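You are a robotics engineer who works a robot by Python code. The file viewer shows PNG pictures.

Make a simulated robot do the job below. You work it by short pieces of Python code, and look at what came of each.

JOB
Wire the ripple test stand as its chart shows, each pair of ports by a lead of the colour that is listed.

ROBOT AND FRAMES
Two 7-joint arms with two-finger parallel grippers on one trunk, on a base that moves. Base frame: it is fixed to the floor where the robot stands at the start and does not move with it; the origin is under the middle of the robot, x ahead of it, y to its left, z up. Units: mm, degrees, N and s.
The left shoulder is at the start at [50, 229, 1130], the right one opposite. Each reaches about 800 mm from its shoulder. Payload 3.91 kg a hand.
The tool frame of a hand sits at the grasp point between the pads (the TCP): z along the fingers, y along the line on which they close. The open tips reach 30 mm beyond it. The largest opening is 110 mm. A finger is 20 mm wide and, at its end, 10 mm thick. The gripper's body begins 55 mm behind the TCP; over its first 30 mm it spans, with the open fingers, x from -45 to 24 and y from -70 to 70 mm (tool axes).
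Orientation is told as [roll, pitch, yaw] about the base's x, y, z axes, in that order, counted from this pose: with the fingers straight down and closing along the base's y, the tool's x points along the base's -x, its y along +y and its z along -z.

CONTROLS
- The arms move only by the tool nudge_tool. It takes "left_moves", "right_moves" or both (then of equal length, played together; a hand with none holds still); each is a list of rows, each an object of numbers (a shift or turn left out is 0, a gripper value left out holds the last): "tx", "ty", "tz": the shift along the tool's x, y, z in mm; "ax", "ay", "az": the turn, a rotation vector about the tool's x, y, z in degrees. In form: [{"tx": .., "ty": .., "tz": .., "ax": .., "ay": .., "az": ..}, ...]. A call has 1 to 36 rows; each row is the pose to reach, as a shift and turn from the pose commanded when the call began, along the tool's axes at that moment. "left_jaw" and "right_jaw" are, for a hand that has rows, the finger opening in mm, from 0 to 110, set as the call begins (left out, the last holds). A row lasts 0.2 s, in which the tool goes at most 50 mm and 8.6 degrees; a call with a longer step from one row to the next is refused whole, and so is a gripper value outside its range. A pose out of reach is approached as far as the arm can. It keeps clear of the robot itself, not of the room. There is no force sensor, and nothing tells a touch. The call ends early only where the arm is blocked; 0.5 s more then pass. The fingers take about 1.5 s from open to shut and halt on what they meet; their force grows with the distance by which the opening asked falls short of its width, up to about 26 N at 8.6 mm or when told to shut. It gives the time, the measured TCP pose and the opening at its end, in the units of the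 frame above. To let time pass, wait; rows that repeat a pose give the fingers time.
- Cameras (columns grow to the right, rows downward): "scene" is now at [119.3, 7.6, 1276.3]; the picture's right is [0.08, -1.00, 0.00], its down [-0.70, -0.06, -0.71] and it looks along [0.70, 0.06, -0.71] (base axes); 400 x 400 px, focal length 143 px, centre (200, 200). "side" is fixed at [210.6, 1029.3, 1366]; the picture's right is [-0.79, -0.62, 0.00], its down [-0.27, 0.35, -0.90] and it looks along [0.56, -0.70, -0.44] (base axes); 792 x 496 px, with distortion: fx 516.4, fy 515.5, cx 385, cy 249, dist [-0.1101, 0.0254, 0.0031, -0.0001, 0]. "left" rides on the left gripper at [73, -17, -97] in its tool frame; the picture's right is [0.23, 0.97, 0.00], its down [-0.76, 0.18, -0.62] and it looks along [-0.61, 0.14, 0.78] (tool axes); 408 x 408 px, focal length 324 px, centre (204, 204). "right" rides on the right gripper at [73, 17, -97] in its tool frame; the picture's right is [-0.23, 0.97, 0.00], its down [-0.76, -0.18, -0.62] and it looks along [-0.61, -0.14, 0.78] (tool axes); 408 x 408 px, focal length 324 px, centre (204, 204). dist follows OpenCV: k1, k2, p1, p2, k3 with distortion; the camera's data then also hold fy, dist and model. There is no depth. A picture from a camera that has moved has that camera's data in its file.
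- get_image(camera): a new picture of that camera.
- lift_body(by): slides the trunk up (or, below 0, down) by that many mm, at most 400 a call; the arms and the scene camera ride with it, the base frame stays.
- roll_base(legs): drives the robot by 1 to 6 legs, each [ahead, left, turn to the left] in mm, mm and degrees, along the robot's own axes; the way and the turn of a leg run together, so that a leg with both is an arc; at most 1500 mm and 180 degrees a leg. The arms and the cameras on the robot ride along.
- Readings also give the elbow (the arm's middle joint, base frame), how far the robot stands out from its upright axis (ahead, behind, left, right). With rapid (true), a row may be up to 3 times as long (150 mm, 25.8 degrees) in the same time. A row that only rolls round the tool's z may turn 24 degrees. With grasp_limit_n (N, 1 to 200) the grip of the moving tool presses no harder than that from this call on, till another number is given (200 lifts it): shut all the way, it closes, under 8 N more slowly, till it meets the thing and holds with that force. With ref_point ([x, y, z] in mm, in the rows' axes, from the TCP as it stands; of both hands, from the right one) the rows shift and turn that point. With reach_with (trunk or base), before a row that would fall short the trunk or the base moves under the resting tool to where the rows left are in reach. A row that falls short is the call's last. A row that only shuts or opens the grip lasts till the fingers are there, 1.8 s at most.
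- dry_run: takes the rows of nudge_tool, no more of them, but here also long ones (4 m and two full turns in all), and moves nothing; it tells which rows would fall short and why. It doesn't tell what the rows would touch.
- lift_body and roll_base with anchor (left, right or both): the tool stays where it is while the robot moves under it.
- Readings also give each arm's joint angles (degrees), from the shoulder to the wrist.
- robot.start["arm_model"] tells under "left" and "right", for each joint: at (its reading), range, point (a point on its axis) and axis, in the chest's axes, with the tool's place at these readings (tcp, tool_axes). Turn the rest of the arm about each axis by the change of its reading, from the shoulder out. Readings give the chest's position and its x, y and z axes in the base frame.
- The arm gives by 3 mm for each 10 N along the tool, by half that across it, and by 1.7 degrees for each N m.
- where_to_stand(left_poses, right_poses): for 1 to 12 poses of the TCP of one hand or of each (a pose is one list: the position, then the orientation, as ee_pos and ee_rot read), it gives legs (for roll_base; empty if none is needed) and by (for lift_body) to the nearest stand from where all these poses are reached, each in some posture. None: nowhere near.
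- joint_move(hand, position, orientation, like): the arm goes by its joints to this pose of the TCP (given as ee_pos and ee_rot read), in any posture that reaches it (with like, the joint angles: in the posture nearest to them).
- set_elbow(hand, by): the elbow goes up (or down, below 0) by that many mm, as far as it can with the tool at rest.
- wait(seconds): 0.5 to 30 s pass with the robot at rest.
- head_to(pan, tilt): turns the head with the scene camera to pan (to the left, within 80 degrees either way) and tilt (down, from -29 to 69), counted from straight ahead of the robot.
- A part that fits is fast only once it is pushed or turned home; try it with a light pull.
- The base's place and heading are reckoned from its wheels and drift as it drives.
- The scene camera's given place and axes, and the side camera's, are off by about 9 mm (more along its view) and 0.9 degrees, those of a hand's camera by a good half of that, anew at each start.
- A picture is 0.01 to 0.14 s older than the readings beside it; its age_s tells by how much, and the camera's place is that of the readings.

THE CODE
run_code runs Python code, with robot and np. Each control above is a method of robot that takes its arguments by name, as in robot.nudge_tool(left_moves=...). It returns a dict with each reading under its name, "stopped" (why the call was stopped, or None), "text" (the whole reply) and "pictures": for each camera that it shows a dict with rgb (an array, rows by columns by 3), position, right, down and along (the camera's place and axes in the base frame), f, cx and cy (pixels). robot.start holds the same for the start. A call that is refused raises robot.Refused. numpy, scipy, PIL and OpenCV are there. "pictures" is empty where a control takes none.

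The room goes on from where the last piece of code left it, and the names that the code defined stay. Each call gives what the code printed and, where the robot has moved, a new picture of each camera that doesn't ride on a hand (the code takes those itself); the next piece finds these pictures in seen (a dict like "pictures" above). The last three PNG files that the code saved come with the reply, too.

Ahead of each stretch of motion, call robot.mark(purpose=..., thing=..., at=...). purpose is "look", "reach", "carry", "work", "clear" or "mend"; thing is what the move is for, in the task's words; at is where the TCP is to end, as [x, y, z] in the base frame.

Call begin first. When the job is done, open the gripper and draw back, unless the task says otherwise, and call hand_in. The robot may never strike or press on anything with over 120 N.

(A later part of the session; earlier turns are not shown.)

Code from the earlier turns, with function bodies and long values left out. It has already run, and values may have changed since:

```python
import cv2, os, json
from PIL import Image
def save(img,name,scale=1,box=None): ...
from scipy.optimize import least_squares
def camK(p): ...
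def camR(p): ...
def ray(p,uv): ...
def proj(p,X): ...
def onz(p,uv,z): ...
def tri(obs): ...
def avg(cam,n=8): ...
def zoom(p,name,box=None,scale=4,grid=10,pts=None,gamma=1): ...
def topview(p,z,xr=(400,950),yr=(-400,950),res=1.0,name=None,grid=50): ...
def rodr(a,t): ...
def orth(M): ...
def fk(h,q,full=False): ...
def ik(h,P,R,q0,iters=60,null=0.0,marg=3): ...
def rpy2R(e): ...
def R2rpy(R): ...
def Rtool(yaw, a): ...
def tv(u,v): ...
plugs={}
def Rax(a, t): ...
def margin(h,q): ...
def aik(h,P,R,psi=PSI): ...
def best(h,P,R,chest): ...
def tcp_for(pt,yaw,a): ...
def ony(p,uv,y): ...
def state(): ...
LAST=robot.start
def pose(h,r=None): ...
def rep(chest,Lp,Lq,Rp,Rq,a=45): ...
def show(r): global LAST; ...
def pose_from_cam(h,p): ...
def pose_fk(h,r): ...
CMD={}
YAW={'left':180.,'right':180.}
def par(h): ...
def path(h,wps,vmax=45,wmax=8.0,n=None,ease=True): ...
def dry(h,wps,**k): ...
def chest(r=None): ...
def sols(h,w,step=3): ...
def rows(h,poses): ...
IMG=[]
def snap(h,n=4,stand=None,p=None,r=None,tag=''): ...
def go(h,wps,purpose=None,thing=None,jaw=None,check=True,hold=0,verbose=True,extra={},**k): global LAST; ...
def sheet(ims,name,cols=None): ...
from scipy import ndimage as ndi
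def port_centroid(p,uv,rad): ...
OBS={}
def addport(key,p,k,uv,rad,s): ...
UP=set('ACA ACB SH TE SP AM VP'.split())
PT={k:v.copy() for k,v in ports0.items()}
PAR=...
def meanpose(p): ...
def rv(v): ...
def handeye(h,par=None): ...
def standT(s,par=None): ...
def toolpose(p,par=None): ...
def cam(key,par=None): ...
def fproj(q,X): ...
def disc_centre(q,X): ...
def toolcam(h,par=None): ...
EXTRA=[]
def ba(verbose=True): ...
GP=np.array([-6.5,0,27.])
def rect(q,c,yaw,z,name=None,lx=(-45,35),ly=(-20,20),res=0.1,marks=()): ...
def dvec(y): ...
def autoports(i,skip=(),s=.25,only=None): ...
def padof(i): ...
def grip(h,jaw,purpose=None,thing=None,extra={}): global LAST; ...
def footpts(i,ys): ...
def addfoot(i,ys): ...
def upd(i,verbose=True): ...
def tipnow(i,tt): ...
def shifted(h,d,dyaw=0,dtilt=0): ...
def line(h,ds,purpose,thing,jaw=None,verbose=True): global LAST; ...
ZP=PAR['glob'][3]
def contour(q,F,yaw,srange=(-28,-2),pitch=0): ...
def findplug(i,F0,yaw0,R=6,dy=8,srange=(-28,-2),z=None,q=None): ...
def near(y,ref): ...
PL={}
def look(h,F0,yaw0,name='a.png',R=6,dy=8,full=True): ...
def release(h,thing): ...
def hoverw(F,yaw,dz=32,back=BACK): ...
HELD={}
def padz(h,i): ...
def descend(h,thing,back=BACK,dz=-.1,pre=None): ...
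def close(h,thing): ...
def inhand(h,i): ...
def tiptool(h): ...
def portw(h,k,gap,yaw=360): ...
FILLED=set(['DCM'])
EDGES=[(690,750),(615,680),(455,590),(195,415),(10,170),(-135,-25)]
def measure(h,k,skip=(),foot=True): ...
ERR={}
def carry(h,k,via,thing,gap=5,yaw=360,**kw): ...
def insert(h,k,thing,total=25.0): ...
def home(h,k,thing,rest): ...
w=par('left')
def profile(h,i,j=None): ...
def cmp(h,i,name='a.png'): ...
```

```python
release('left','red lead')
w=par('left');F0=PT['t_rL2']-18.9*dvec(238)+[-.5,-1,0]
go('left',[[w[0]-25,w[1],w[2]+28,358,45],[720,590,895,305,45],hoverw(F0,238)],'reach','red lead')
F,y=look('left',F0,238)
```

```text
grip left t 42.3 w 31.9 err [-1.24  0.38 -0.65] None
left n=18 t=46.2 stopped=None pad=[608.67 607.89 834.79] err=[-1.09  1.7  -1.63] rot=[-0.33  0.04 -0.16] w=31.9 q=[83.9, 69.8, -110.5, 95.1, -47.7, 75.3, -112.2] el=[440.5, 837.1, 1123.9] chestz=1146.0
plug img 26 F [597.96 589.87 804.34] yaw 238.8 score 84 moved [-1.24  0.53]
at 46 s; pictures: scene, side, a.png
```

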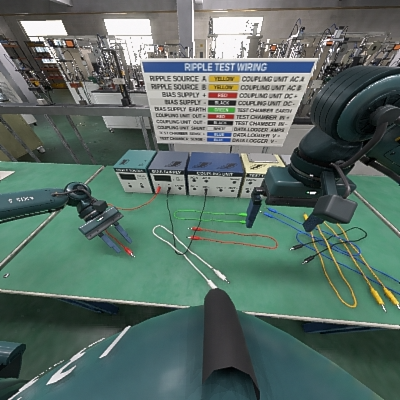

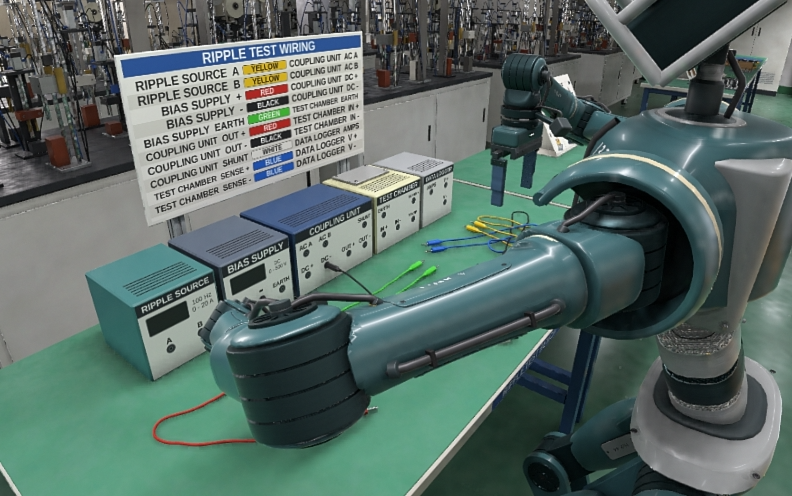

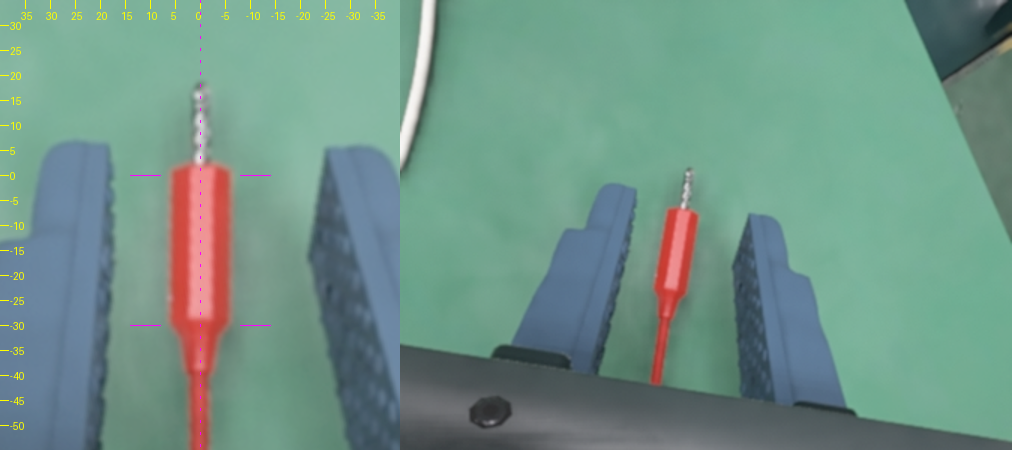

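```python
descend('left','red lead',dz=-.5);close('left','red lead')
w=par('left')
carry('left','DCP',[[w[0]+12,w[1]-8,855,w[3]+14,45],[735,470,885,320,45],[810,408,862,352,45]],'red lead to COUPLING UNIT DC +')
```

```text
down img 27 plug rel pad [20.2  -0.01 -0.85] dyaw -0.2 score 81 shift [ 0.73 -0.8   0.  ]
grip left t 48.1 w 11.0 err [0.85 0.62 0.31] None
held img 28 rel pad [19.99 -0.12 -0.74] dyaw -0.2 score 85
left n=18 t=52.1 stopped=None pad=[869.21 400.58 844.26] err=[-1.08  0.17  0.43] rot=[-0.07  0.2   0.03] w=11.0 q=[76.9, 24.3, -98.3, 90.3, -148.4, 65.6, 84.5] el=[597.2, 665.2, 1077.3] chestz=1145.9
img 29 BE[-2.13 -0.07] a0.95 DCP[-1.79  0.09] a0.98
foot 29 [-0.5  -0.51 -0.35]
upd 29 [ 0.26 -0.82 -0.06 -0.02 -0.01  0.  ] rms 0.16
port-tip [ 4.92  0.14 -0.22] axis yaw,pitch [ 0.04 -0.45]
in-hand shift [-0.4  -0.21]
at 52 s; pictures: scene, side, a.png
```

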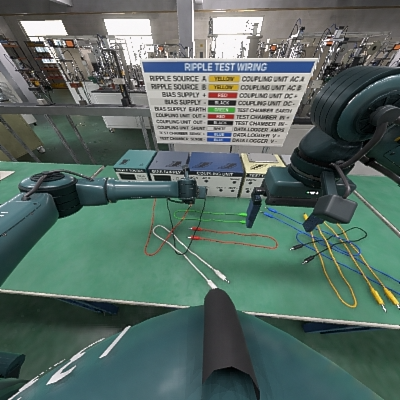

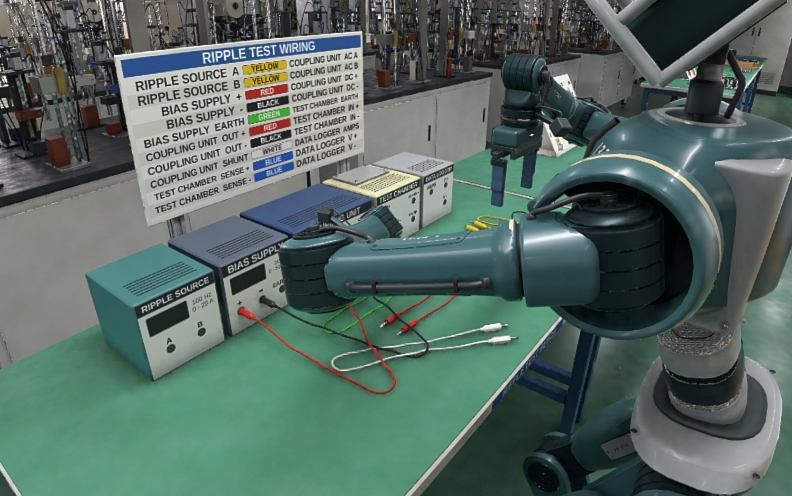

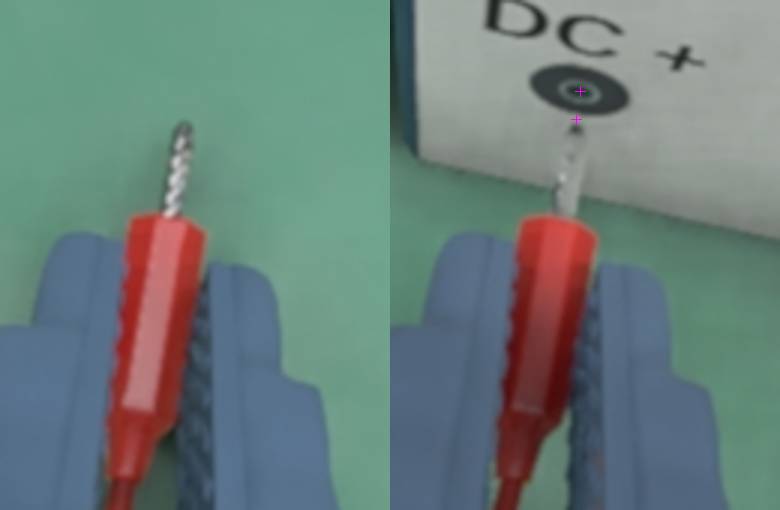

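```python
ERR['left'][0]+=.3
insert('left','DCP','red lead into COUPLING UNIT DC +')
```

```text
left line t=53.3 stopped=None pad=[881.25 401.5  844.59] err=[-1.29  0.94  0.95] rot=[0.  0.1 0. ] w=11.0
img 30 BE[-2.13  0.79] a0.96 ACA[-3.05  0.7 ] a0.99 ACB[-2.34  0.49] a0.97
foot 30 [-0.8  -0.94 -0.99]
upd 30 [ 0.47 -0.84  0.02  0.05 -0.02 -0.03] rms 0.29
port-tip [-6.24 -0.52 -0.27] axis yaw,pitch [-0.06 -0.28]
in-hand shift [-0.41 -0.22]
left line t=54.9 stopped=None pad=[893.86 401.31 844.71] err=[0.31 0.84 0.95] rot=[-0.14 -0.4  -0.14] w=11.0
img 31 BE[-1.44 -0.49] a0.98 ACA[-2.1  -0.56] a0.99 ACB[-1.5  -0.55] a0.97
foot 31 [0.19 0.04 0.23]
upd 31 [-0.03 -0.65 -0.04  0.03  0.02  0.01] rms 0.27
port-tip [-19.05  -0.34  -0.19] axis yaw,pitch [-0.16  0.09]
in-hand shift [ 0.54 -0.55] depth 19.59
at 55 s; pictures: scene, side, b.png
```

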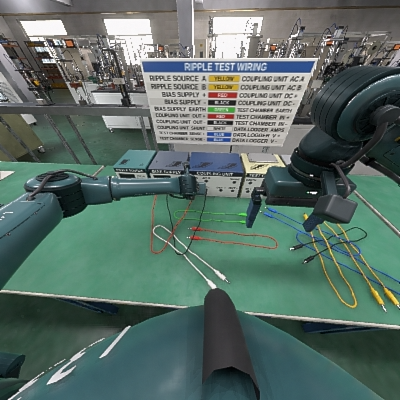

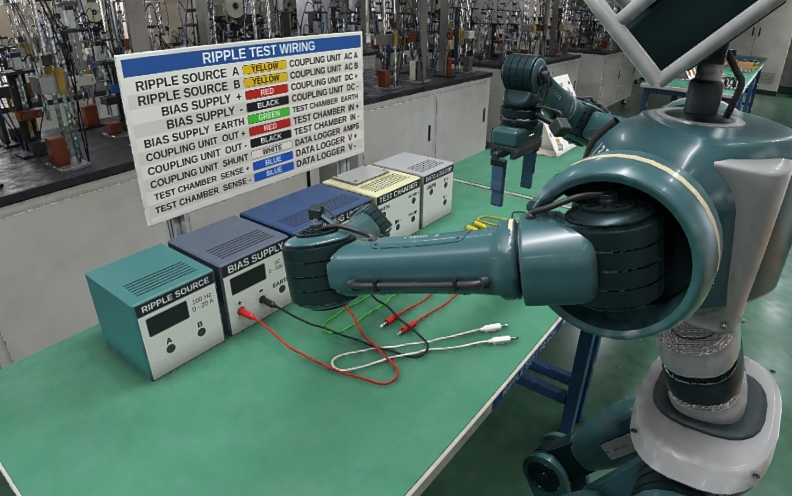

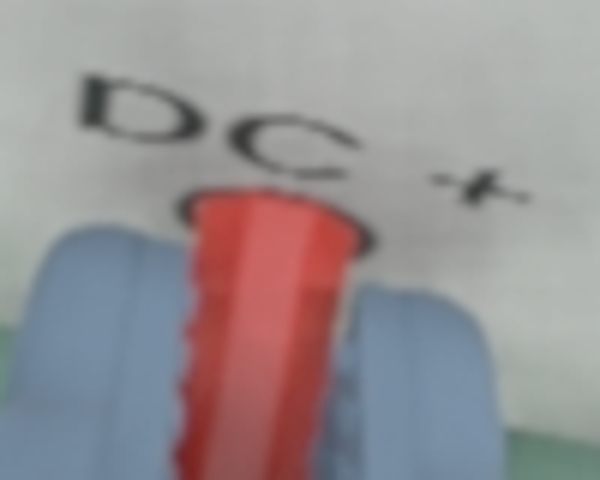

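```python
def sol1(h,w,br=0):
    c,C=chest();R=Rtool(w[3],w[4]);P=np.array(w[:3])-R@GP
    q,E=aik(h,C.T@(P-c),C.T@R)
    if q is None: return 'out'
    Ez=(E[0]@C.T+c)[:,2];o=[]
    for b in(0,1):
        m=np.where(Ez>960,margin(h,q[b]),-99);i=m.argmax();ok=np.where(m>3)[0]
        o.append(f"m{m[i]:.0f} {q[b,i].round().astype(int).tolist()} ez{Ez[i]:.0f}"+(f"[{Ez[ok].min():.0f},{Ez[ok].max():.0f}]" if len(ok) else ''))
    return ' | '.join(o)
for h,ks in(('left','g1 g2 w1 w2'),('right','g2 rM1 rM2 kR1 kR2 w1 w2 bA1 bA2 yA1 yA2 yB1 yB2 bB1 bB2')):
    for k in ks.split():
        y=plugs[k][1];print(h,k,round(y),sol1(h,[*(PT['t_'+k]-39*dvec(y)),y,45]))
for h,ks in(('left','BE SH OP RA RB'),('right','ACA ACB OP OM SH TE IP IM SM AM VP VM')):
    for k in ks.split(): print(h,k,sol1(h,[*(PT[k]-[20,0,0]),0,45]))
```

```text
left g1 -90 m24 [69, 1, -89, 50, 111, -46, 122] ez1034[963,1098] | m24 [69, 1, -89, 50, -69, 46, -58] ez1034[963,1133]
left g2 -90 m30 [68, 7, -90, 66, 102, -42, 134] ez1028[966,1122] | m30 [68, 7, -90, 66, -78, 42, -46] ez1028[966,1159]
left w1 -124 m37 [51, 30, -79, 107, 93, -64, 120] ez973[973,1166] | m37 [51, 30, -79, 107, -87, 64, -60] ez973[973,1199]
left w2 -125 m29 [59, 37, -92, 115, 97, -53, 121] ez1013[970,1180] | m29 [59, 37, -92, 115, -83, 53, -59] ez1013[970,1192]
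right g2 -90 m18 [89, -2, -129, 65, 88, -96, -24] ez1129[1066,1157] | m16 [88, 0, -125, 65, -96, 98, 156] ez1121[1066,1157]
right rM1 90 m39 [79, 27, -108, 90, 114, -29, 131] ez1083[970,1143] | m51 [66, 28, -91, 90, -82, 40, -43] ez1032[970,1184]
right rM2 90 m29 [82, 28, -114, 99, 106, -22, 143] ez1099[964,1193] | m45 [65, 32, -93, 99, -91, 37, -33] ez1030[964,1193]
right kR1 111 m35 [64, 65, -86, 76, 129, -80, 68] ez1079[962,1174] | m38 [75, 64, -103, 76, -44, 77, -116] ez1101[962,1159]
right kR2 113 m35 [62, 72, -88, 83, 129, -80, 64] ez1093[965,1191] | m37 [71, 72, -100, 83, -48, 78, -118] ez1105[965,1158]
right w1 -124 m16 [86, -7, -121, 82, 114, -98, 29] ez1116[1057,1183] | m16 [86, -7, -121, 82, -66, 98, -151] ez1116[1057,1183]
right w2 -125 m13 [82, -10, -116, 83, 112, -101, 36] ez1093[1045,1158] | m13 [82, -10, -116, 83, -68, 101, -144] ez1093[1045,1158]
right bA1 63 m56 [47, 49, -51, 68, 105, -59, 114] ez1007[963,1163] | m66 [63, 54, -80, 68, -55, 49, -72] ez1057[963,1163]
right bA2 64 m55 [48, 55, -60, 78, 108, -52, 117] ez1023[969,1177] | m66 [60, 57, -80, 78, -60, 45, -67] ez1057[969,1177]
right yA1 -9 m42 [40, 70, -63, 102, 29, -43, -117] ez1058[962,1195] | m13 [21, 64, -38, 102, -151, 48, 51] ez1016[962,1195]
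right yA2 -9 m45 [52, 74, -78, 99, 32, -36, -116] ez1085[964,1202] | m18 [16, 65, -31, 99, -146, 44, 44] ez1016[964,1202]
right yB1 174 m24 [88, 1, 123, 81, -139, -76, -57] ez1126[967,1173] | m24 [88, 1, 123, 81, 41, 76, 123] ez1126[967,1188]
right yB2 180 m26 [83, 3, 117, 75, -136, -77, -64] ez1101[963,1158] | m27 [86, 4, 120, 75, 41, 76, 118] ez1111[963,1180]
right bB1 -128 m21 [89, 75, -124, 91, 64, -94, -29] ez1133[969,1202] | m21 [89, 75, -124, 91, -116, 94, 151] ez1133[969,1202]
right bB2 -122 m18 [81, 82, -115, 105, 56, -97, -27] ez1127[960,1207] | m18 [81, 82, -115, 105, -124, 97, 153] ez1127[960,1207]
left BE m54 [73, 34, -92, 90, 31, -60, -105] ez1064[964,1209] | m23 [94, 28, -123, 90, -141, 48, 95] ez1155[975,1209]
left SH m15 [78, -8, -91, 58, 36, -70, -102] ez1084[979,1196] | m15 [78, -8, -91, 58, -144, 70, 78] ez1084[1041,1196]
left OP m24 [71, 1, -90, 66, 29, -68, -101] ez1046[961,1189] | m23 [80, 0, -104, 66, -141, 63, 87] ez1087[1017,1189]
left RA m42 [81, 60, -104, 84, 52, -31, -130] ez1115[970,1210] | m36 [81, 60, -104, 84, -128, 31, 50] ez1115[970,1210]
left RB m49 [74, 56, -93, 89, 42, -40, -123] ez1091[965,1208] | m27 [83, 55, -107, 89, -137, 37, 64] ez1117[965,1208]
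right ACA m20 [78, -3, -91, 65, 35, -71, -102] ez1082[960,1221] | m20 [80, -3, -94, 65, -142, 70, 80] ez1092[1033,1221]
right ACB m31 [78, 8, -90, 76, 35, -71, -102] ez1079[960,1240] | m29 [90, 6, -108, 76, -133, 63, 88] ez1138[1013,1240]
right OP m41 [72, 18, -91, 82, 30, -66, -102] ez1053[963,1206] | m26 [90, 14, -118, 82, -138, 55, 95] ez1137[994,1206]
right OM m50 [71, 27, -89, 87, 30, -63, -106] ez1052[967,1213] | m25 [94, 21, -122, 87, -139, 50, 96] ez1152[978,1213]
right SH m51 [82, 28, -96, 90, 38, -64, -103] ez1104[964,1248] | m30 [97, 24, -117, 90, -134, 54, 89] ez1171[986,1248]
right TE m50 [81, 39, -95, 94, 39, -59, -109] ez1104[970,1244] | m28 [98, 35, -119, 94, -135, 49, 85] ez1173[970,1244]
right IP m53 [68, 37, -85, 91, 31, -59, -112] ez1051[963,1209] | m22 [94, 32, -124, 91, -142, 45, 92] ez1155[963,1209]
right IM m53 [74, 45, -93, 91, 35, -51, -112] ez1078[963,1201] | m22 [95, 39, -125, 91, -142, 41, 88] ez1156[963,1201]
right SM m52 [75, 52, -95, 90, 40, -43, -118] ez1091[964,1189] | m24 [88, 50, -114, 90, -140, 38, 72] ez1130[964,1189]
right AM m39 [86, 61, -102, 88, 57, -38, -133] ez1130[967,1245] | m41 [86, 61, -102, 88, -123, 38, 47] ez1130[967,1245]
right VP m24 [101, 62, -123, 80, 75, -25, -148] ez1164[961,1248] | m53 [79, 65, -91, 80, -111, 35, 26] ez1116[961,1248]
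right VM m28 [89, 61, -117, 76, 69, -21, -144] ez1133[960,1205] | m50 [74, 63, -94, 76, -114, 28, 29] ez1100[961,1205]
at 55 s; pictures: none, as the robot has not moved
```

```python
release('left','red lead')
w=par('left');F0=PT['t_g1']-18.9*dvec(268)
go('left',[[w[0]-25,w[1]-3,w[2]+30,357,45],[805,270,895,312,45],hoverw(F0,268)],'reach','green lead')
F,y=look('left',F0,268);autoports(PL['left']['i'],skip=FILLED)
```

```text
grip left t 55.4 w 31.8 err [-0.29  1.84 -0.25] None
left n=14 t=58.7 stopped=None pad=[806.17 178.39 834.19] err=[ 0.21  1.31 -2.23] rot=[-0.3   0.08  0.03] w=31.8 q=[73.0, 2.1, -89.1, 52.1, -66.0, 49.1, -57.8] el=[614.4, 546.1, 1051.1] chestz=1141.1
plug img 32 F [803.24 156.27 804.34] yaw 268.8 score 54 moved [-2.04 -0.95]
img 32
at 59 s; pictures: scene, side, a.png
```

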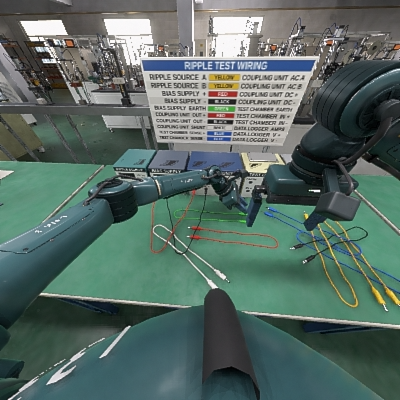

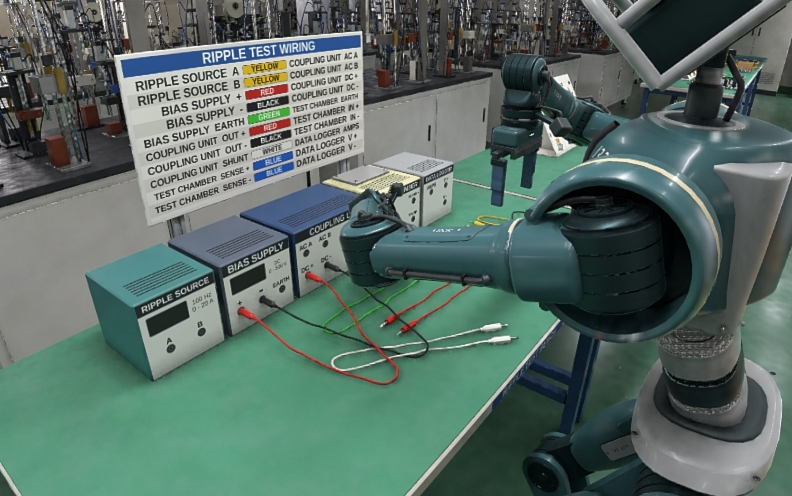

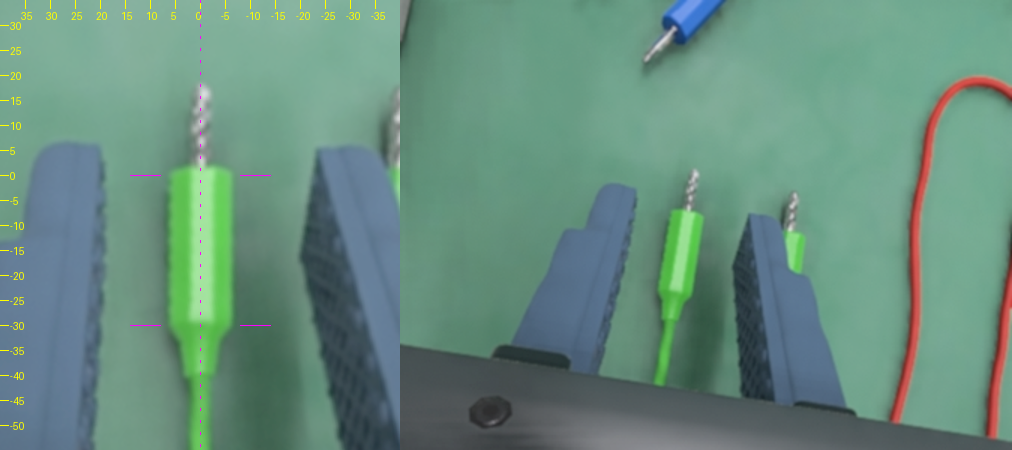

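```python
D={k:[] for k in('read','cam','fk','cmd')}
for p in IMG[4:]:
    if len(OBS.get(p['id'],{}))>=2:
        P,R=toolpose(p)
        for k in D: D[k].append(p['poses'][k][0]+p['poses'][k][1]@GP-(P+R@GP))
for k in D: print(k,np.mean(D[k],0),np.std(D[k],0))
for i in(5,6,14,15,20,21,26,27,32):
    p=IMG[i];print(i,{k:round((v[0]+v[1]@GP)[2],1) for k,v in p['poses'].items()})
```

```text
read [-0.49 -0.02  0.45] [0.41 0.57 0.5 ]
cam [-0.39  0.57 -0.34] [0.68 0.56 0.54]
fk [-0.1  -0.04 -0.32] [0.93 0.58 0.67]
cmd [ 0.49 -0.56  0.51] [1.69 0.47 0.58]
5 {'read': np.float64(831.6), 'cam': np.float64(831.6), 'fk': np.float64(831.9), 'cmd': np.float64(832.0)}
6 {'read': np.float64(804.8), 'cam': np.float64(803.9), 'fk': np.float64(803.9), 'cmd': np.float64(804.5)}
14 {'read': np.float64(836.3), 'cam': np.float64(834.1), 'fk': np.float64(834.6), 'cmd': np.float64(836.3)}
15 {'read': np.float64(805.5), 'cam': np.float64(804.6), 'fk': np.float64(804.8), 'cmd': np.float64(805.3)}
20 {'read': np.float64(836.0), 'cam': np.float64(835.2), 'fk': np.float64(836.4), 'cmd': np.float64(836.3)}
21 {'read': np.float64(805.4), 'cam': np.float64(804.0), 'fk': np.float64(805.9), 'cmd': np.float64(804.7)}
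26 {'read': np.float64(834.8), 'cam': np.float64(835.0), 'fk': np.float64(836.1), 'cmd': np.float64(836.3)}
27 {'read': np.float64(805.2), 'cam': np.float64(804.5), 'fk': np.float64(805.7), 'cmd': np.float64(804.9)}
32 {'read': np.float64(834.2), 'cam': np.float64(835.7), 'fk': np.float64(835.6), 'cmd': np.float64(836.3)}
at 59 s; pictures: none, as the robot has not moved
```

```python
descend('left','green lead',dz=-.5);close('left','green lead')
w=par('left')
carry('left','BE',[[w[0]-4,w[1]+2,870,w[3]+12,45],[790,310,945,322,45],[800,450,905,352,45]],'green lead to BIAS SUPPLY EARTH')
```

```text
down img 33 plug rel pad [19.74 -0.52 -0.45] dyaw -0.1 score 54 shift [-0.26  0.82  0.  ]
grip left t 60.7 w 10.8 err [-0.36  0.55 -0.48] None
held img 34 rel pad [19.76 -0.37 -0.3 ] dyaw -1.5 score 44
left n=15 t=64.3 stopped=None pad=[869.64 470.33 844.24] err=[-1.   -0.3   0.79] rot=[-0.07 -0.1  -0.17] w=10.8 q=[86.9, 33.9, -111.4, 96.1, -145.4, 56.0, 89.1] el=[581.4, 711.1, 1122.8] chestz=1141.6
img 35 BE[1.99 1.09] a0.93
foot 35 [-0.41 -0.48]
upd 35 [ 0.25  0.97  0.08  0.01 -0.    0.02] rms 0.19
port-tip [ 5.48 -1.13 -0.91] axis yaw,pitch [-0.16 -0.05]
in-hand shift [-0.19 -0.1 ]
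at 64 s; pictures: scene, side, a.png
```

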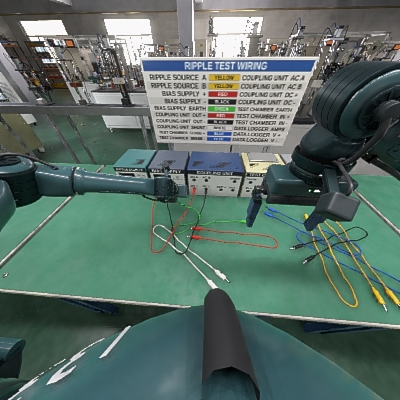

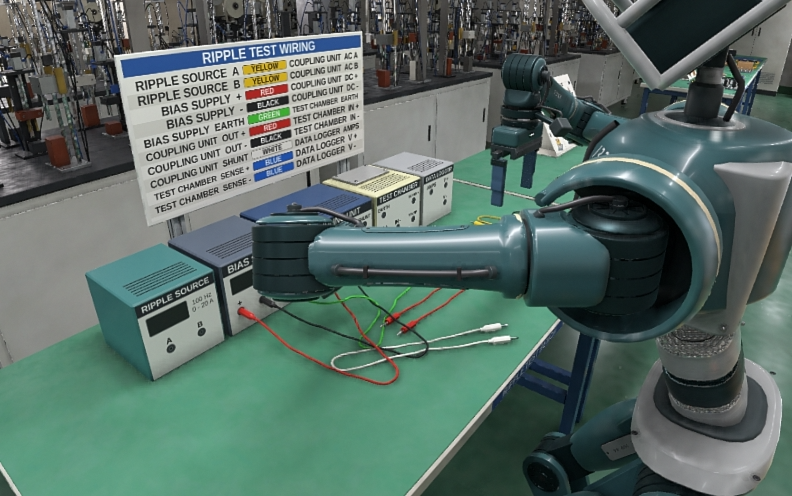

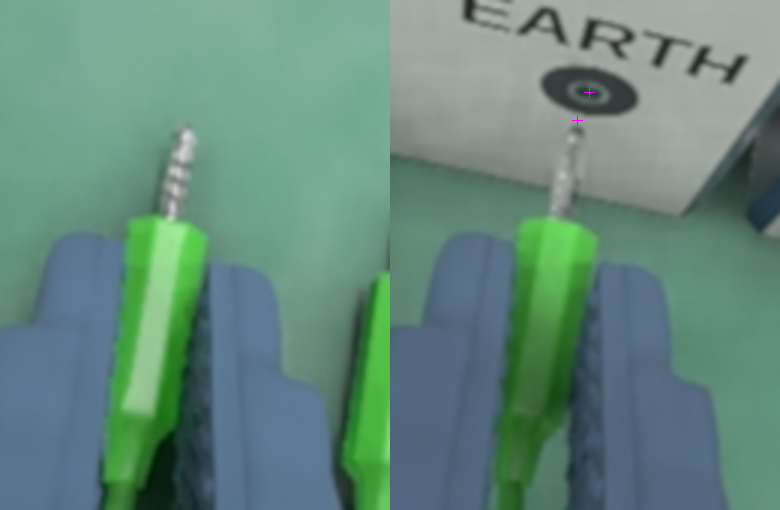

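```python
insert('left','BE','green lead into BIAS SUPPLY EARTH')
```

```text
left line t=65.4 stopped=None pad=[877.09 471.64 842.19] err=[-5.78  1.93 -0.19] rot=[0.21 0.5  0.21] w=10.8
img 36
foot 36 [-1.09 -1.22]
upd 36 [ 0.5  -0.    0.17  0.   -0.02 -0.01] rms 0.28
port-tip [-1.64 -0.42  2.36] axis yaw,pitch [ 0.   -0.54]
in-hand shift [-0.15  0.11]
Traceback (most recent call last):
  File "code46", line 2, in <module>
    insert('left','BE','green lead into BIAS SUPPLY EARTH')
    ~~~~~~^^^^^^^^^^^^^^^^^^^^^^^^^^^^^^^^^^^^^^^^^^^^^^^^^
  File "code34", line 8, in insert
    zoom(IMG[i],'a.png',(140,50,270,220),5,grid=0,gamma=.8);raise RuntimeError('not entered')
                                                            ^^^^^^^^^^^^^^^^^^^^^^^^^^^^^^^^^
RuntimeError: not entered
at 65 s; pictures: scene, side, a.png
```

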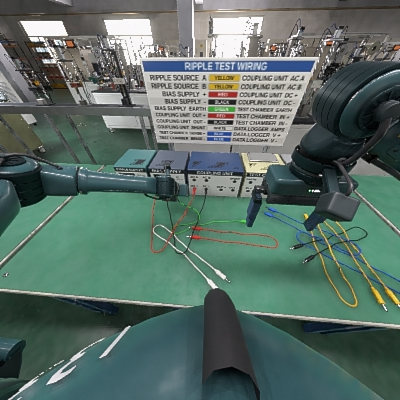

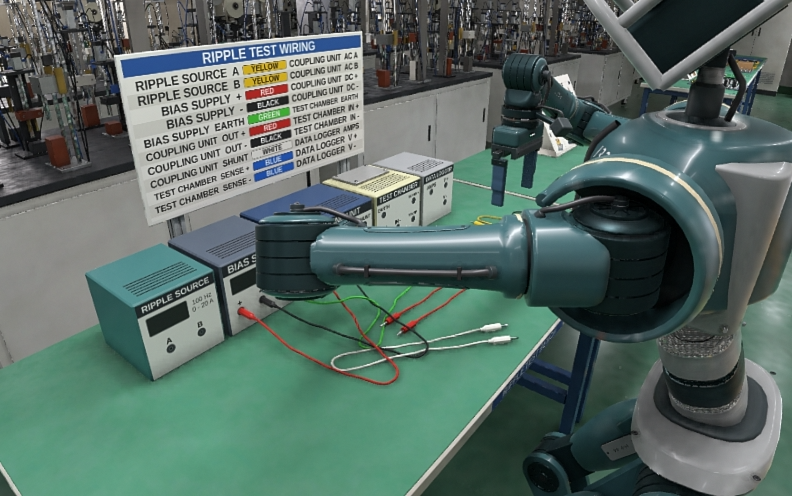

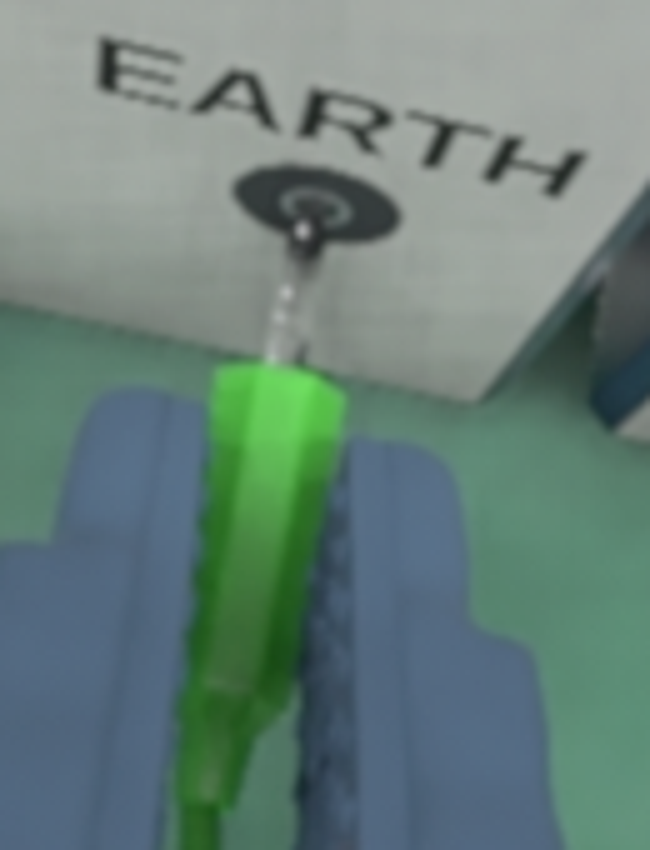

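```python
line('left',[[-5,0,0],[-9.5,0,0]],'mend','green lead off the rim of BIAS SUPPLY EARTH')
i,e=measure('left','BE')
INST={'rs':('RA RB',612,760),'bs':('BP BM BE',443,598),'cu':('ACA ACB DCP DCM OP OM SH',185,428),'tc':('TE IP IM SP SM',-5,182),'dl':('AM VP VM',-155,-12)}
def inst(k): return [n for n,v in INST.items() if k in v[0].split()][0]
def planex(n): return np.mean([PT[k][0] for k in INST[n][0].split()])
def panel(i,n,res=.25,zr=(795,925),q=None):
    q=q or cam(i);ys=np.arange(INST[n][2]+6,INST[n][1]-6,-res);zs=np.arange(zr[1],zr[0],-res)
    X=np.stack(np.broadcast_arrays(planex(n),ys[None,:],zs[:,None]),-1);uv=fproj(q,X)
    ok=(uv.min(-1)>3)&(uv.max(-1)<405)&(((X-q['position'])@q['along'])>20)
    uv=(uv-.5).astype(np.float32);img=cv2.remap(q['rgb'],uv[...,0],uv[...,1],cv2.INTER_CUBIC);img[~ok]=0
    return img,ok,ys,zs
sheet([Image.fromarray(panel(k,'bs',.33)[0]) for k in(4,17,35,i)],'a.png',2)
```

```text
left line t=66.0 stopped=None pad=[873.   469.72 842.51] err=[-0.58  0.23  0.01] rot=[-0.  -0.  -0.3] w=10.8
img 37 BE[-0.59  1.28] a1.00
foot 37 [-0.43 -0.38]
upd 37 [ 0.39 -0.15  0.38 -0.01  0.01  0.03] rms 0.75
port-tip [2.6  1.03 0.75] axis yaw,pitch [-0.24 -0.09]
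at 66 s; pictures: scene, side, a.png
```

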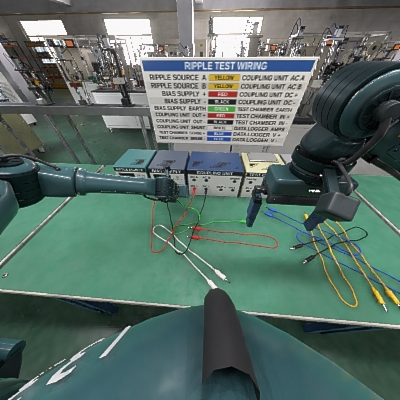

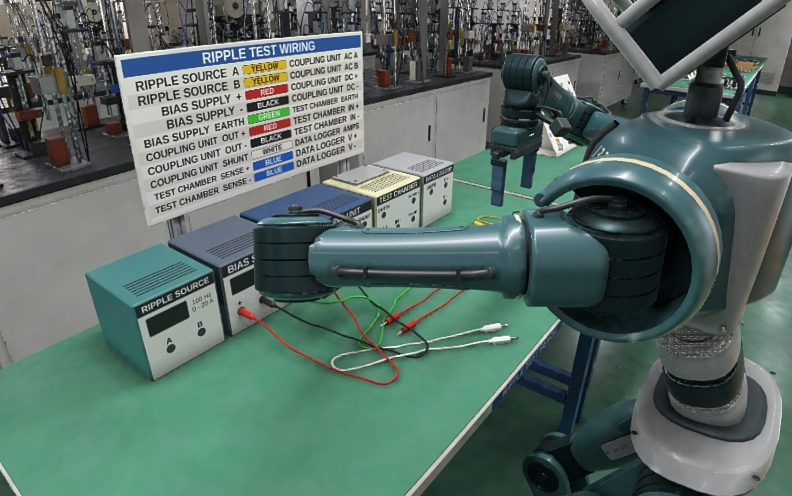

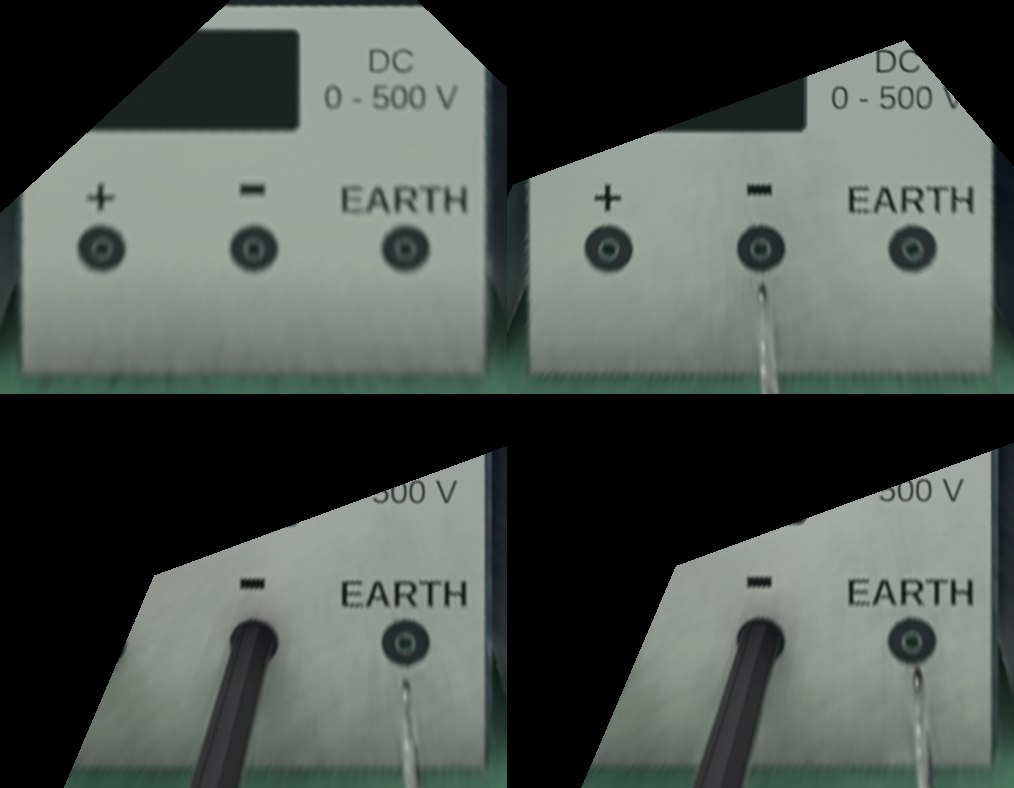

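```python
REF={'bs':[17,4],'cu':[9,11,30],'rs':[],'tc':[],'dl':[]}
RES=.25
def hp(img,ok):
    g=np.log(img.astype(np.float32).mean(2)+20);m=ok.astype(np.float32)
    g=cv2.GaussianBlur(g*m,(0,0),2.5)/np.maximum(cv2.GaussianBlur(m,(0,0),2.5),1e-3);return (g*m).astype(np.float32)
def matches(i,n,refs=None,thr=.94):
    q=cam(i);img,ok,ys,zs=panel(i,n,RES,zr=(795,940),q=q);g=hp(img,ok);out=[];hw=28;sr=16;used=set()
    for r in (refs or REF[n]):
        if r==i: continue
        im2,ok2,_,_=panel(r,n,RES,zr=(795,940));g2=hp(im2,ok2)
        gx=cv2.Sobel(g2,cv2.CV_32F,1,0)/8;gy=cv2.Sobel(g2,cv2.CV_32F,0,1)/8
        for a in range(hw+sr,len(zs)-hw-sr,28):
            for b in range(hw+sr,len(ys)-hw-sr,28):
                if (a,b) in used or zs[a]<851 or not INST[n][1]+9<ys[b]<INST[n][2]-9: continue
                if any(abs(ys[b]-PT[k][1])<15 and -200<zs[a]-PT[k][2]<14 and (k not in UP or k in FILLED or zs[a]>PT[k][2]-14) for k in INST[n][0].split()): continue
                s=np.s_[a-hw:a+hw,b-hw:b+hw];S_=np.s_[a-hw-8:a+hw+8,b-hw-8:b+hw+8]
                if not(ok2[S_].all() and ok[S_].all()): continue
                ev=np.linalg.eigvalsh([[np.mean(gx[s]**2),np.mean(gx[s]*gy[s])],[np.mean(gx[s]*gy[s]),np.mean(gy[s]**2)]])
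                if ev[0]<4e-5: continue
                M=cv2.matchTemplate(g[a-hw-sr:a+hw+sr,b-hw-sr:b+hw+sr],g2[s],cv2.TM_CCOEFF_NORMED);u,v=np.unravel_index(M.argmax(),M.shape)
                if M[u,v]<thr or min(u,v)<1 or max(u,v)>2*sr-1: continue
                du=u-sr+(M[u-1,v]-M[u+1,v])/(2*(M[u-1,v]-2*M[u,v]+M[u+1,v]));dv=v-sr+(M[u,v-1]-M[u,v+1])/(2*(M[u,v-1]-2*M[u,v]+M[u,v+1]))
                X=np.array([planex(n),ys[b],zs[a]]);out.append((X,fproj(q,X-[0,dv*RES,du*RES])));used.add((a,b))
    return out
MT={}
def upd(i,verbose=True,insts=()):
    k='i%d'%i;d=OBS.get(i,{});ex=[f for nm,f,dep in EXTRA if nm==('x',i)]
    for rep_ in range(2 if insts else 1):
        if rep_: MT[i]=sum([matches(i,n) for n in insts],[])
        m=MT.get(i,[])
        if m: MX=np.array([x[0] for x in m]);MU=np.array([x[1] for x in m]);sg=.25*max(1,np.sqrt(len(m)/4))
        def f(x):
            par=dict(PAR);par[k]=x;q=cam(i,par)
            return np.concatenate([x/[.9,.7,.8,.08,.08,.08]]+[((fproj(q,PT[n]) if n.startswith('t_') else disc_centre(q,PT[n]))-uv)/s for n,(uv,s) in d.items()]+[e(par,PT) for e in ex]+([((fproj(q,MX)-MU)/sg).ravel()] if m else []))
        r=least_squares(f,np.zeros(6),loss='soft_l1',f_scale=1.5);PAR[k]=r.x
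    sd=np.sqrt(np.diag(np.linalg.inv(r.jac.T@r.jac)))
    if verbose: print('upd',i,r.x,'sd',sd[:3],'n',len(m),'rms',np.sqrt((r.fun[6:]**2).mean()).round(2) if len(r.fun)>6 else '')
OBS[37].pop('BE')
for j in(35,36,37):
    upd(j,insts=['bs']);P,R=toolpose(IMG[j]);print(j,'port-tip',PT['BE']-(P+R@tiptool('left')),{k:(v[0]+v[1]@GP-P-R@GP).round(1).tolist() for k,v in IMG[j]['poses'].items()})
```

```text
upd 35 [0.25 0.96 0.16 0.01 0.01 0.03] sd [0.16 0.09 0.25] n 23 rms 0.19
35 port-tip [ 5.48 -1.12 -0.99] {'read': [-0.5, -1.6, -0.2], 'cam': [-0.4, 0.3, -0.2], 'fk': [0.1, -1.6, -0.1], 'cmd': [0.5, -1.2, -1.0]}
upd 36 [ 0.41 -0.12  0.51  0.01 -0.01  0.  ] sd [0.14 0.08 0.22] n 28 rms 0.14
36 port-tip [-1.55 -0.31  2.02] {'read': [-0.1, 0.6, 0.5], 'cam': [-0.4, 0.1, -1.1], 'fk': [-0.8, -0.4, -0.9], 'cmd': [5.9, -1.4, 0.8]}
upd 37 [ 0.27 -0.31  0.1  -0.01  0.01  0.03] sd [0.16 0.09 0.25] n 23 rms 0.18
37 port-tip [2.72 1.18 1.02] {'read': [0.1, 0.0, 0.1], 'cam': [-0.5, 1.0, 0.4], 'fk': [-0.4, -0.2, -0.8], 'cmd': [0.7, -0.1, 0.1]}
at 66 s; pictures: none, as the robot has not moved
```

```python
def measure(h,k,skip=(),foot=True):
    p=snap(h);i=p['id'];p['chest']=LAST['chest position'];autoports(i,skip=FILLED|set(skip))
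    if foot:
        y0=PT[k][1];ys=[y for y in y0+np.array([-100,-75,-45,-28,28,45,75]) if any(a<y<b for a,b in EDGES) and all(abs(y-PT[f][1])>17 for f in FILLED)]
        pts=[(y,x) for y in ys for x in footpts(i,[y])]
        if pts:
            m=np.median([x[1] for y,x in pts]);ys=[y for y,x in pts if abs(x[1]-m)<.8]
            if len(ys)>=2: addfoot(i,ys)
    upd(i,insts=[n for n in INST if REF[n] and INST[n][1]-70<PT[k][1]<INST[n][2]+70])
    P,R=toolpose(p);tip=P+R@tiptool(h);e=PT[k]-tip;d=R@HELD[h]['dt'];dev=tip-(CMD[h][0]+CMD[h][1]@tiptool(h));p['dev']=dev
    print('port-tip',e,'dev',dev,'axis yaw,pitch',np.degrees([np.arctan2(d[1],d[0]),np.arcsin(d[2])]),'chestz',p['chest'][2]);return i,e
def enter(h,k,thing,c,g,purpose='work'):
    c=np.array([0,c[0],c[1]])
    line(h,[c+[max(g-2,g*.3),0,0],c+[g+.3,0,0],c+[g+3,0,0],c+[g+6,0,0]],purpose,thing)
    i,e=measure(h,k,skip=[k]);sh=inhand(h,i);print('in-hand shift',sh)
    if e[0]>-3.3 or abs(sh[0])>.8 or abs(sh[1])>.6:
        zoom(IMG[i],'a.png',(140,50,270,220),4,grid=0,gamma=.8);raise RuntimeError('not entered')
enter('left','BE','green lead into BIAS SUPPLY EARTH',[.3,1.4],2.7,'mend')
home('left','BE','green lead into BIAS SUPPLY EARTH',19.0)
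```

```text
left line t=67.3 stopped=None pad=[881.   470.8  845.81] err=[-1.28  1.03  1.91] rot=[-0.07  0.   -0.27] w=10.8
img 38
foot 38 [0.27 0.17]
upd 38 [ 0.2  -0.01 -0.83  0.02  0.01  0.04] sd [0.11 0.07 0.18] n 44 rms 0.17
port-tip [-6.18 -0.14 -0.59] dev [-0.49  0.97  0.1 ] axis yaw,pitch [-0.2  -0.07] chestz 1143.2
in-hand shift [-0.56  0.12]
left line t=68.8 stopped=None pad=[894.34 471.65 843.34] err=[ 0.22  1.83 -0.59] rot=[-0.  -0.1 -0.2] w=10.8
img 39
foot 39 [-1.55 -1.61]
upd 39 [ 0.81 -0.33  0.34  0.02  0.01 -0.  ] sd [0.1  0.06 0.17] n 46 rms 0.17
port-tip [-19.21  -0.    -0.53] dev [0.74 0.84 0.04] axis yaw,pitch [-0.21  0.01] chestz 1135.4
in-hand shift [0.41 0.81] depth 19.62
at 69 s; pictures: scene, side, b.png
```

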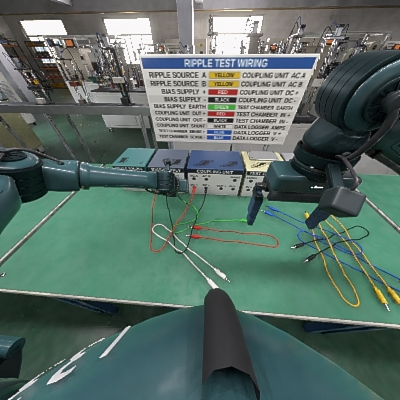

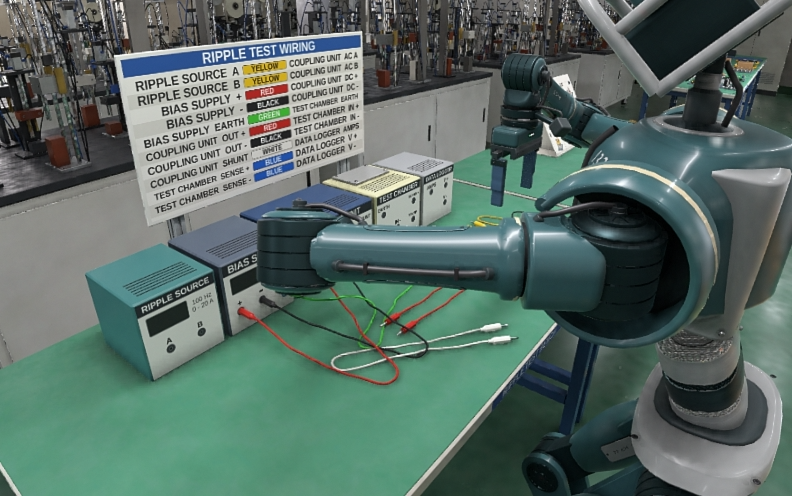

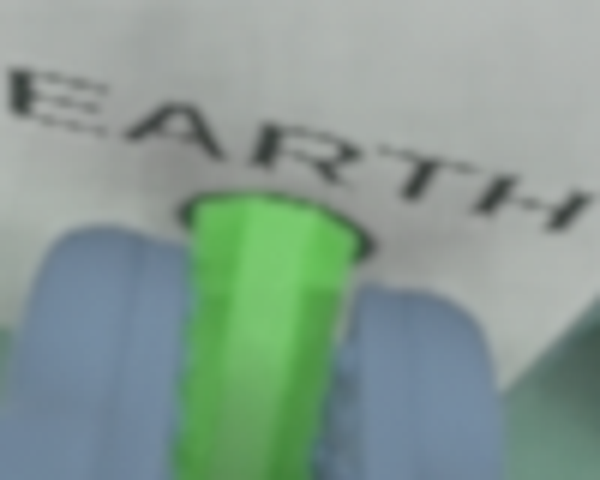

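```python
def side(n=4):
    s=avg('side',n);q=cam('S');q['rgb']=s['rgb'];return q
C2=avg('scene',4);S4=side()
topview(S4,803,xr=(450,930),yr=(80,640),res=.7,name='a.png')
zoom(C2,'b.png',(135,175,300,300),6,grid=0)
```

```text
at 69 s; pictures: a.png, b.png
```

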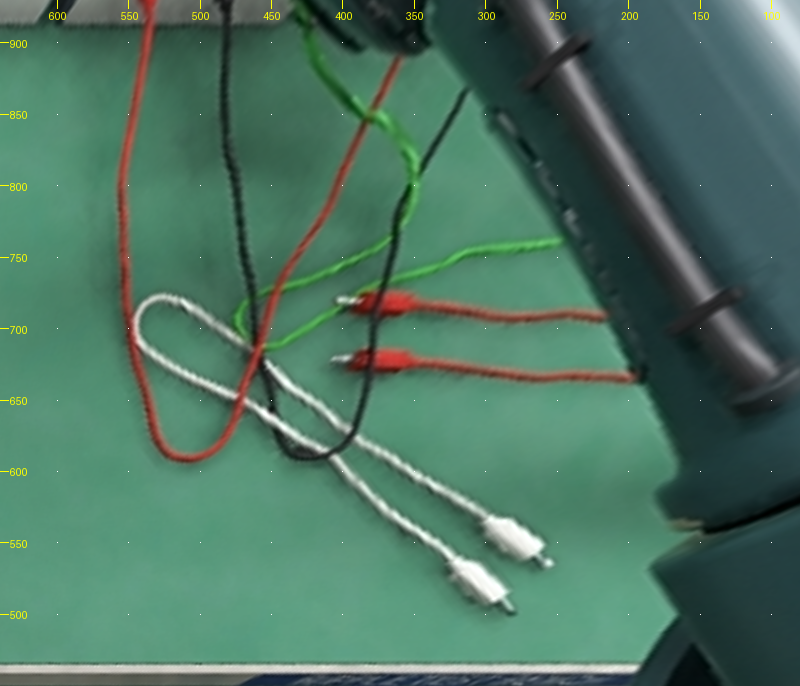

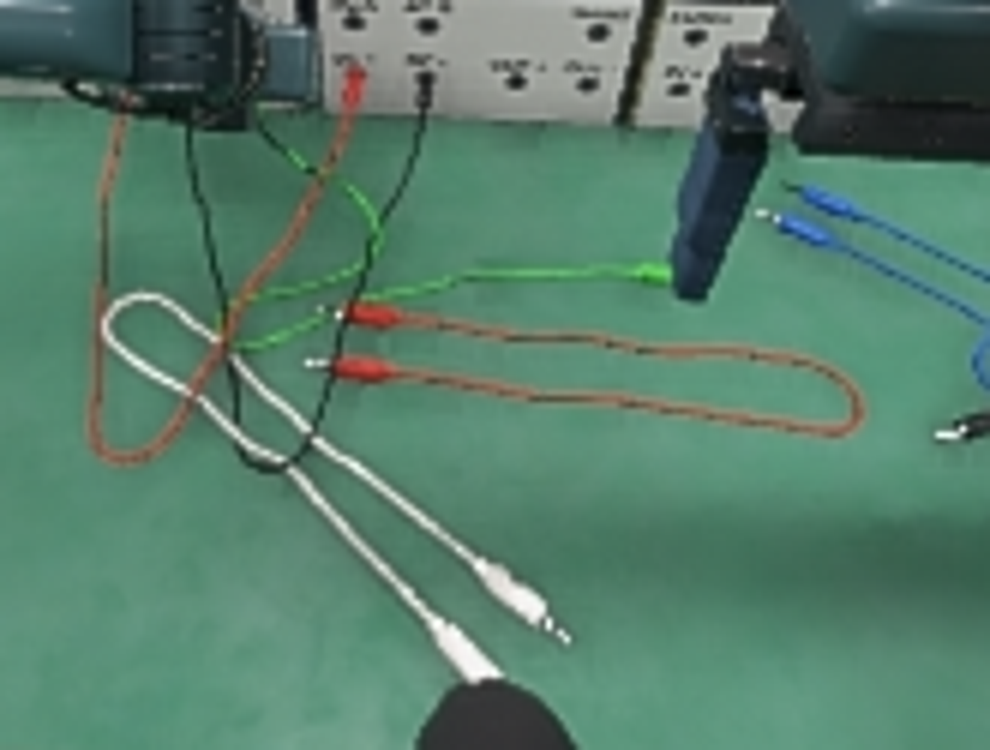

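```python
def go2(wl,wr,purpose,thing,main='right',jaws={},**k):
    global LAST
    n=max(len(path('left',wl,**k)[0]),len(path('right',wr,**k)[0]));kw={};PS={}
    for h,w in(('left',wl),('right',wr)):
        m=len(path(h,w,**k)[0]);m=min(n,int(m*1.5));ps,W=path(h,w,n=m,**k);ps=ps+[ps[-1]]*(n-m);PS[h]=(ps,W);kw[h+'_moves']=rows(h,ps)
    d=robot.dry_run(**kw)
    if 'every row is in reach' not in d['text']: print('NOT MOVED:',d['text']);raise RuntimeError('dry run')
    robot.mark(purpose=purpose,thing=thing,at=[round(float(x),1) for x in PS[main][0][-1][0]])
    r=robot.nudge_tool(**kw,**{h+'_jaw':j for h,j in jaws.items()});LAST=r
    for h in PS:
        CMD[h]=PS[h][0][-1];YAW[h]=PS[h][1][3];P,R=pose(h)
        print(f"{h} n={n} t={r['t']} stopped={r['stopped']} pad={P+R@GP} err={P-CMD[h][0]} w={r[h+'_width']} q={r[h+'_joint angles']} el={r[h+'_elbow']} chestz={r['chest position'][2]}")
    if r['stopped']: print(r['text']);raise RuntimeError('stopped')
release('left','green lead')
w=par('left');print(par('right'))
go2([[w[0]-22,w[1],w[2]+32,360,45],[820,530,925,357,45],[770,640,935,350,45]],[[660,270,975,130,25],[712,358,890,90,45]],'reach','red lead',jaws={'right':32})
p=snap('right');i=p['id'];q=cam(i)
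zoom(p,'a.png',(0,0,408,300),3,grid=20,gamma=.8,pts=[fproj(q,PT[k]) for k in('t_rM1','t_rM2')])
```

```text
grip left t 69.3 w 32.0 err [-1.28  1.53 -1.59] None
[ 592.25  183.47 1032.99  179.65   -0.03]
left n=14 t=72.5 stopped=None pad=[770.33 642.23 933.16] err=[ 0.28  2.38 -1.89] w=32.0 q=[103.5, 78.7, -114.0, 122.0, -127.3, 44.7, 50.7] el=[395.1, 855.8, 1145.5] chestz=1135.4
right n=14 t=72.5 stopped=None pad=[712.02 359.72 890.89] err=[-0.    1.6   0.81] w=32.4 q=[69.7, 32.6, -79.8, 99.7, -84.4, 51.6, -32.7] el=[568.1, -51.9, 1043.9] chestz=1135.4
at 73 s; pictures: scene, side, a.png
```

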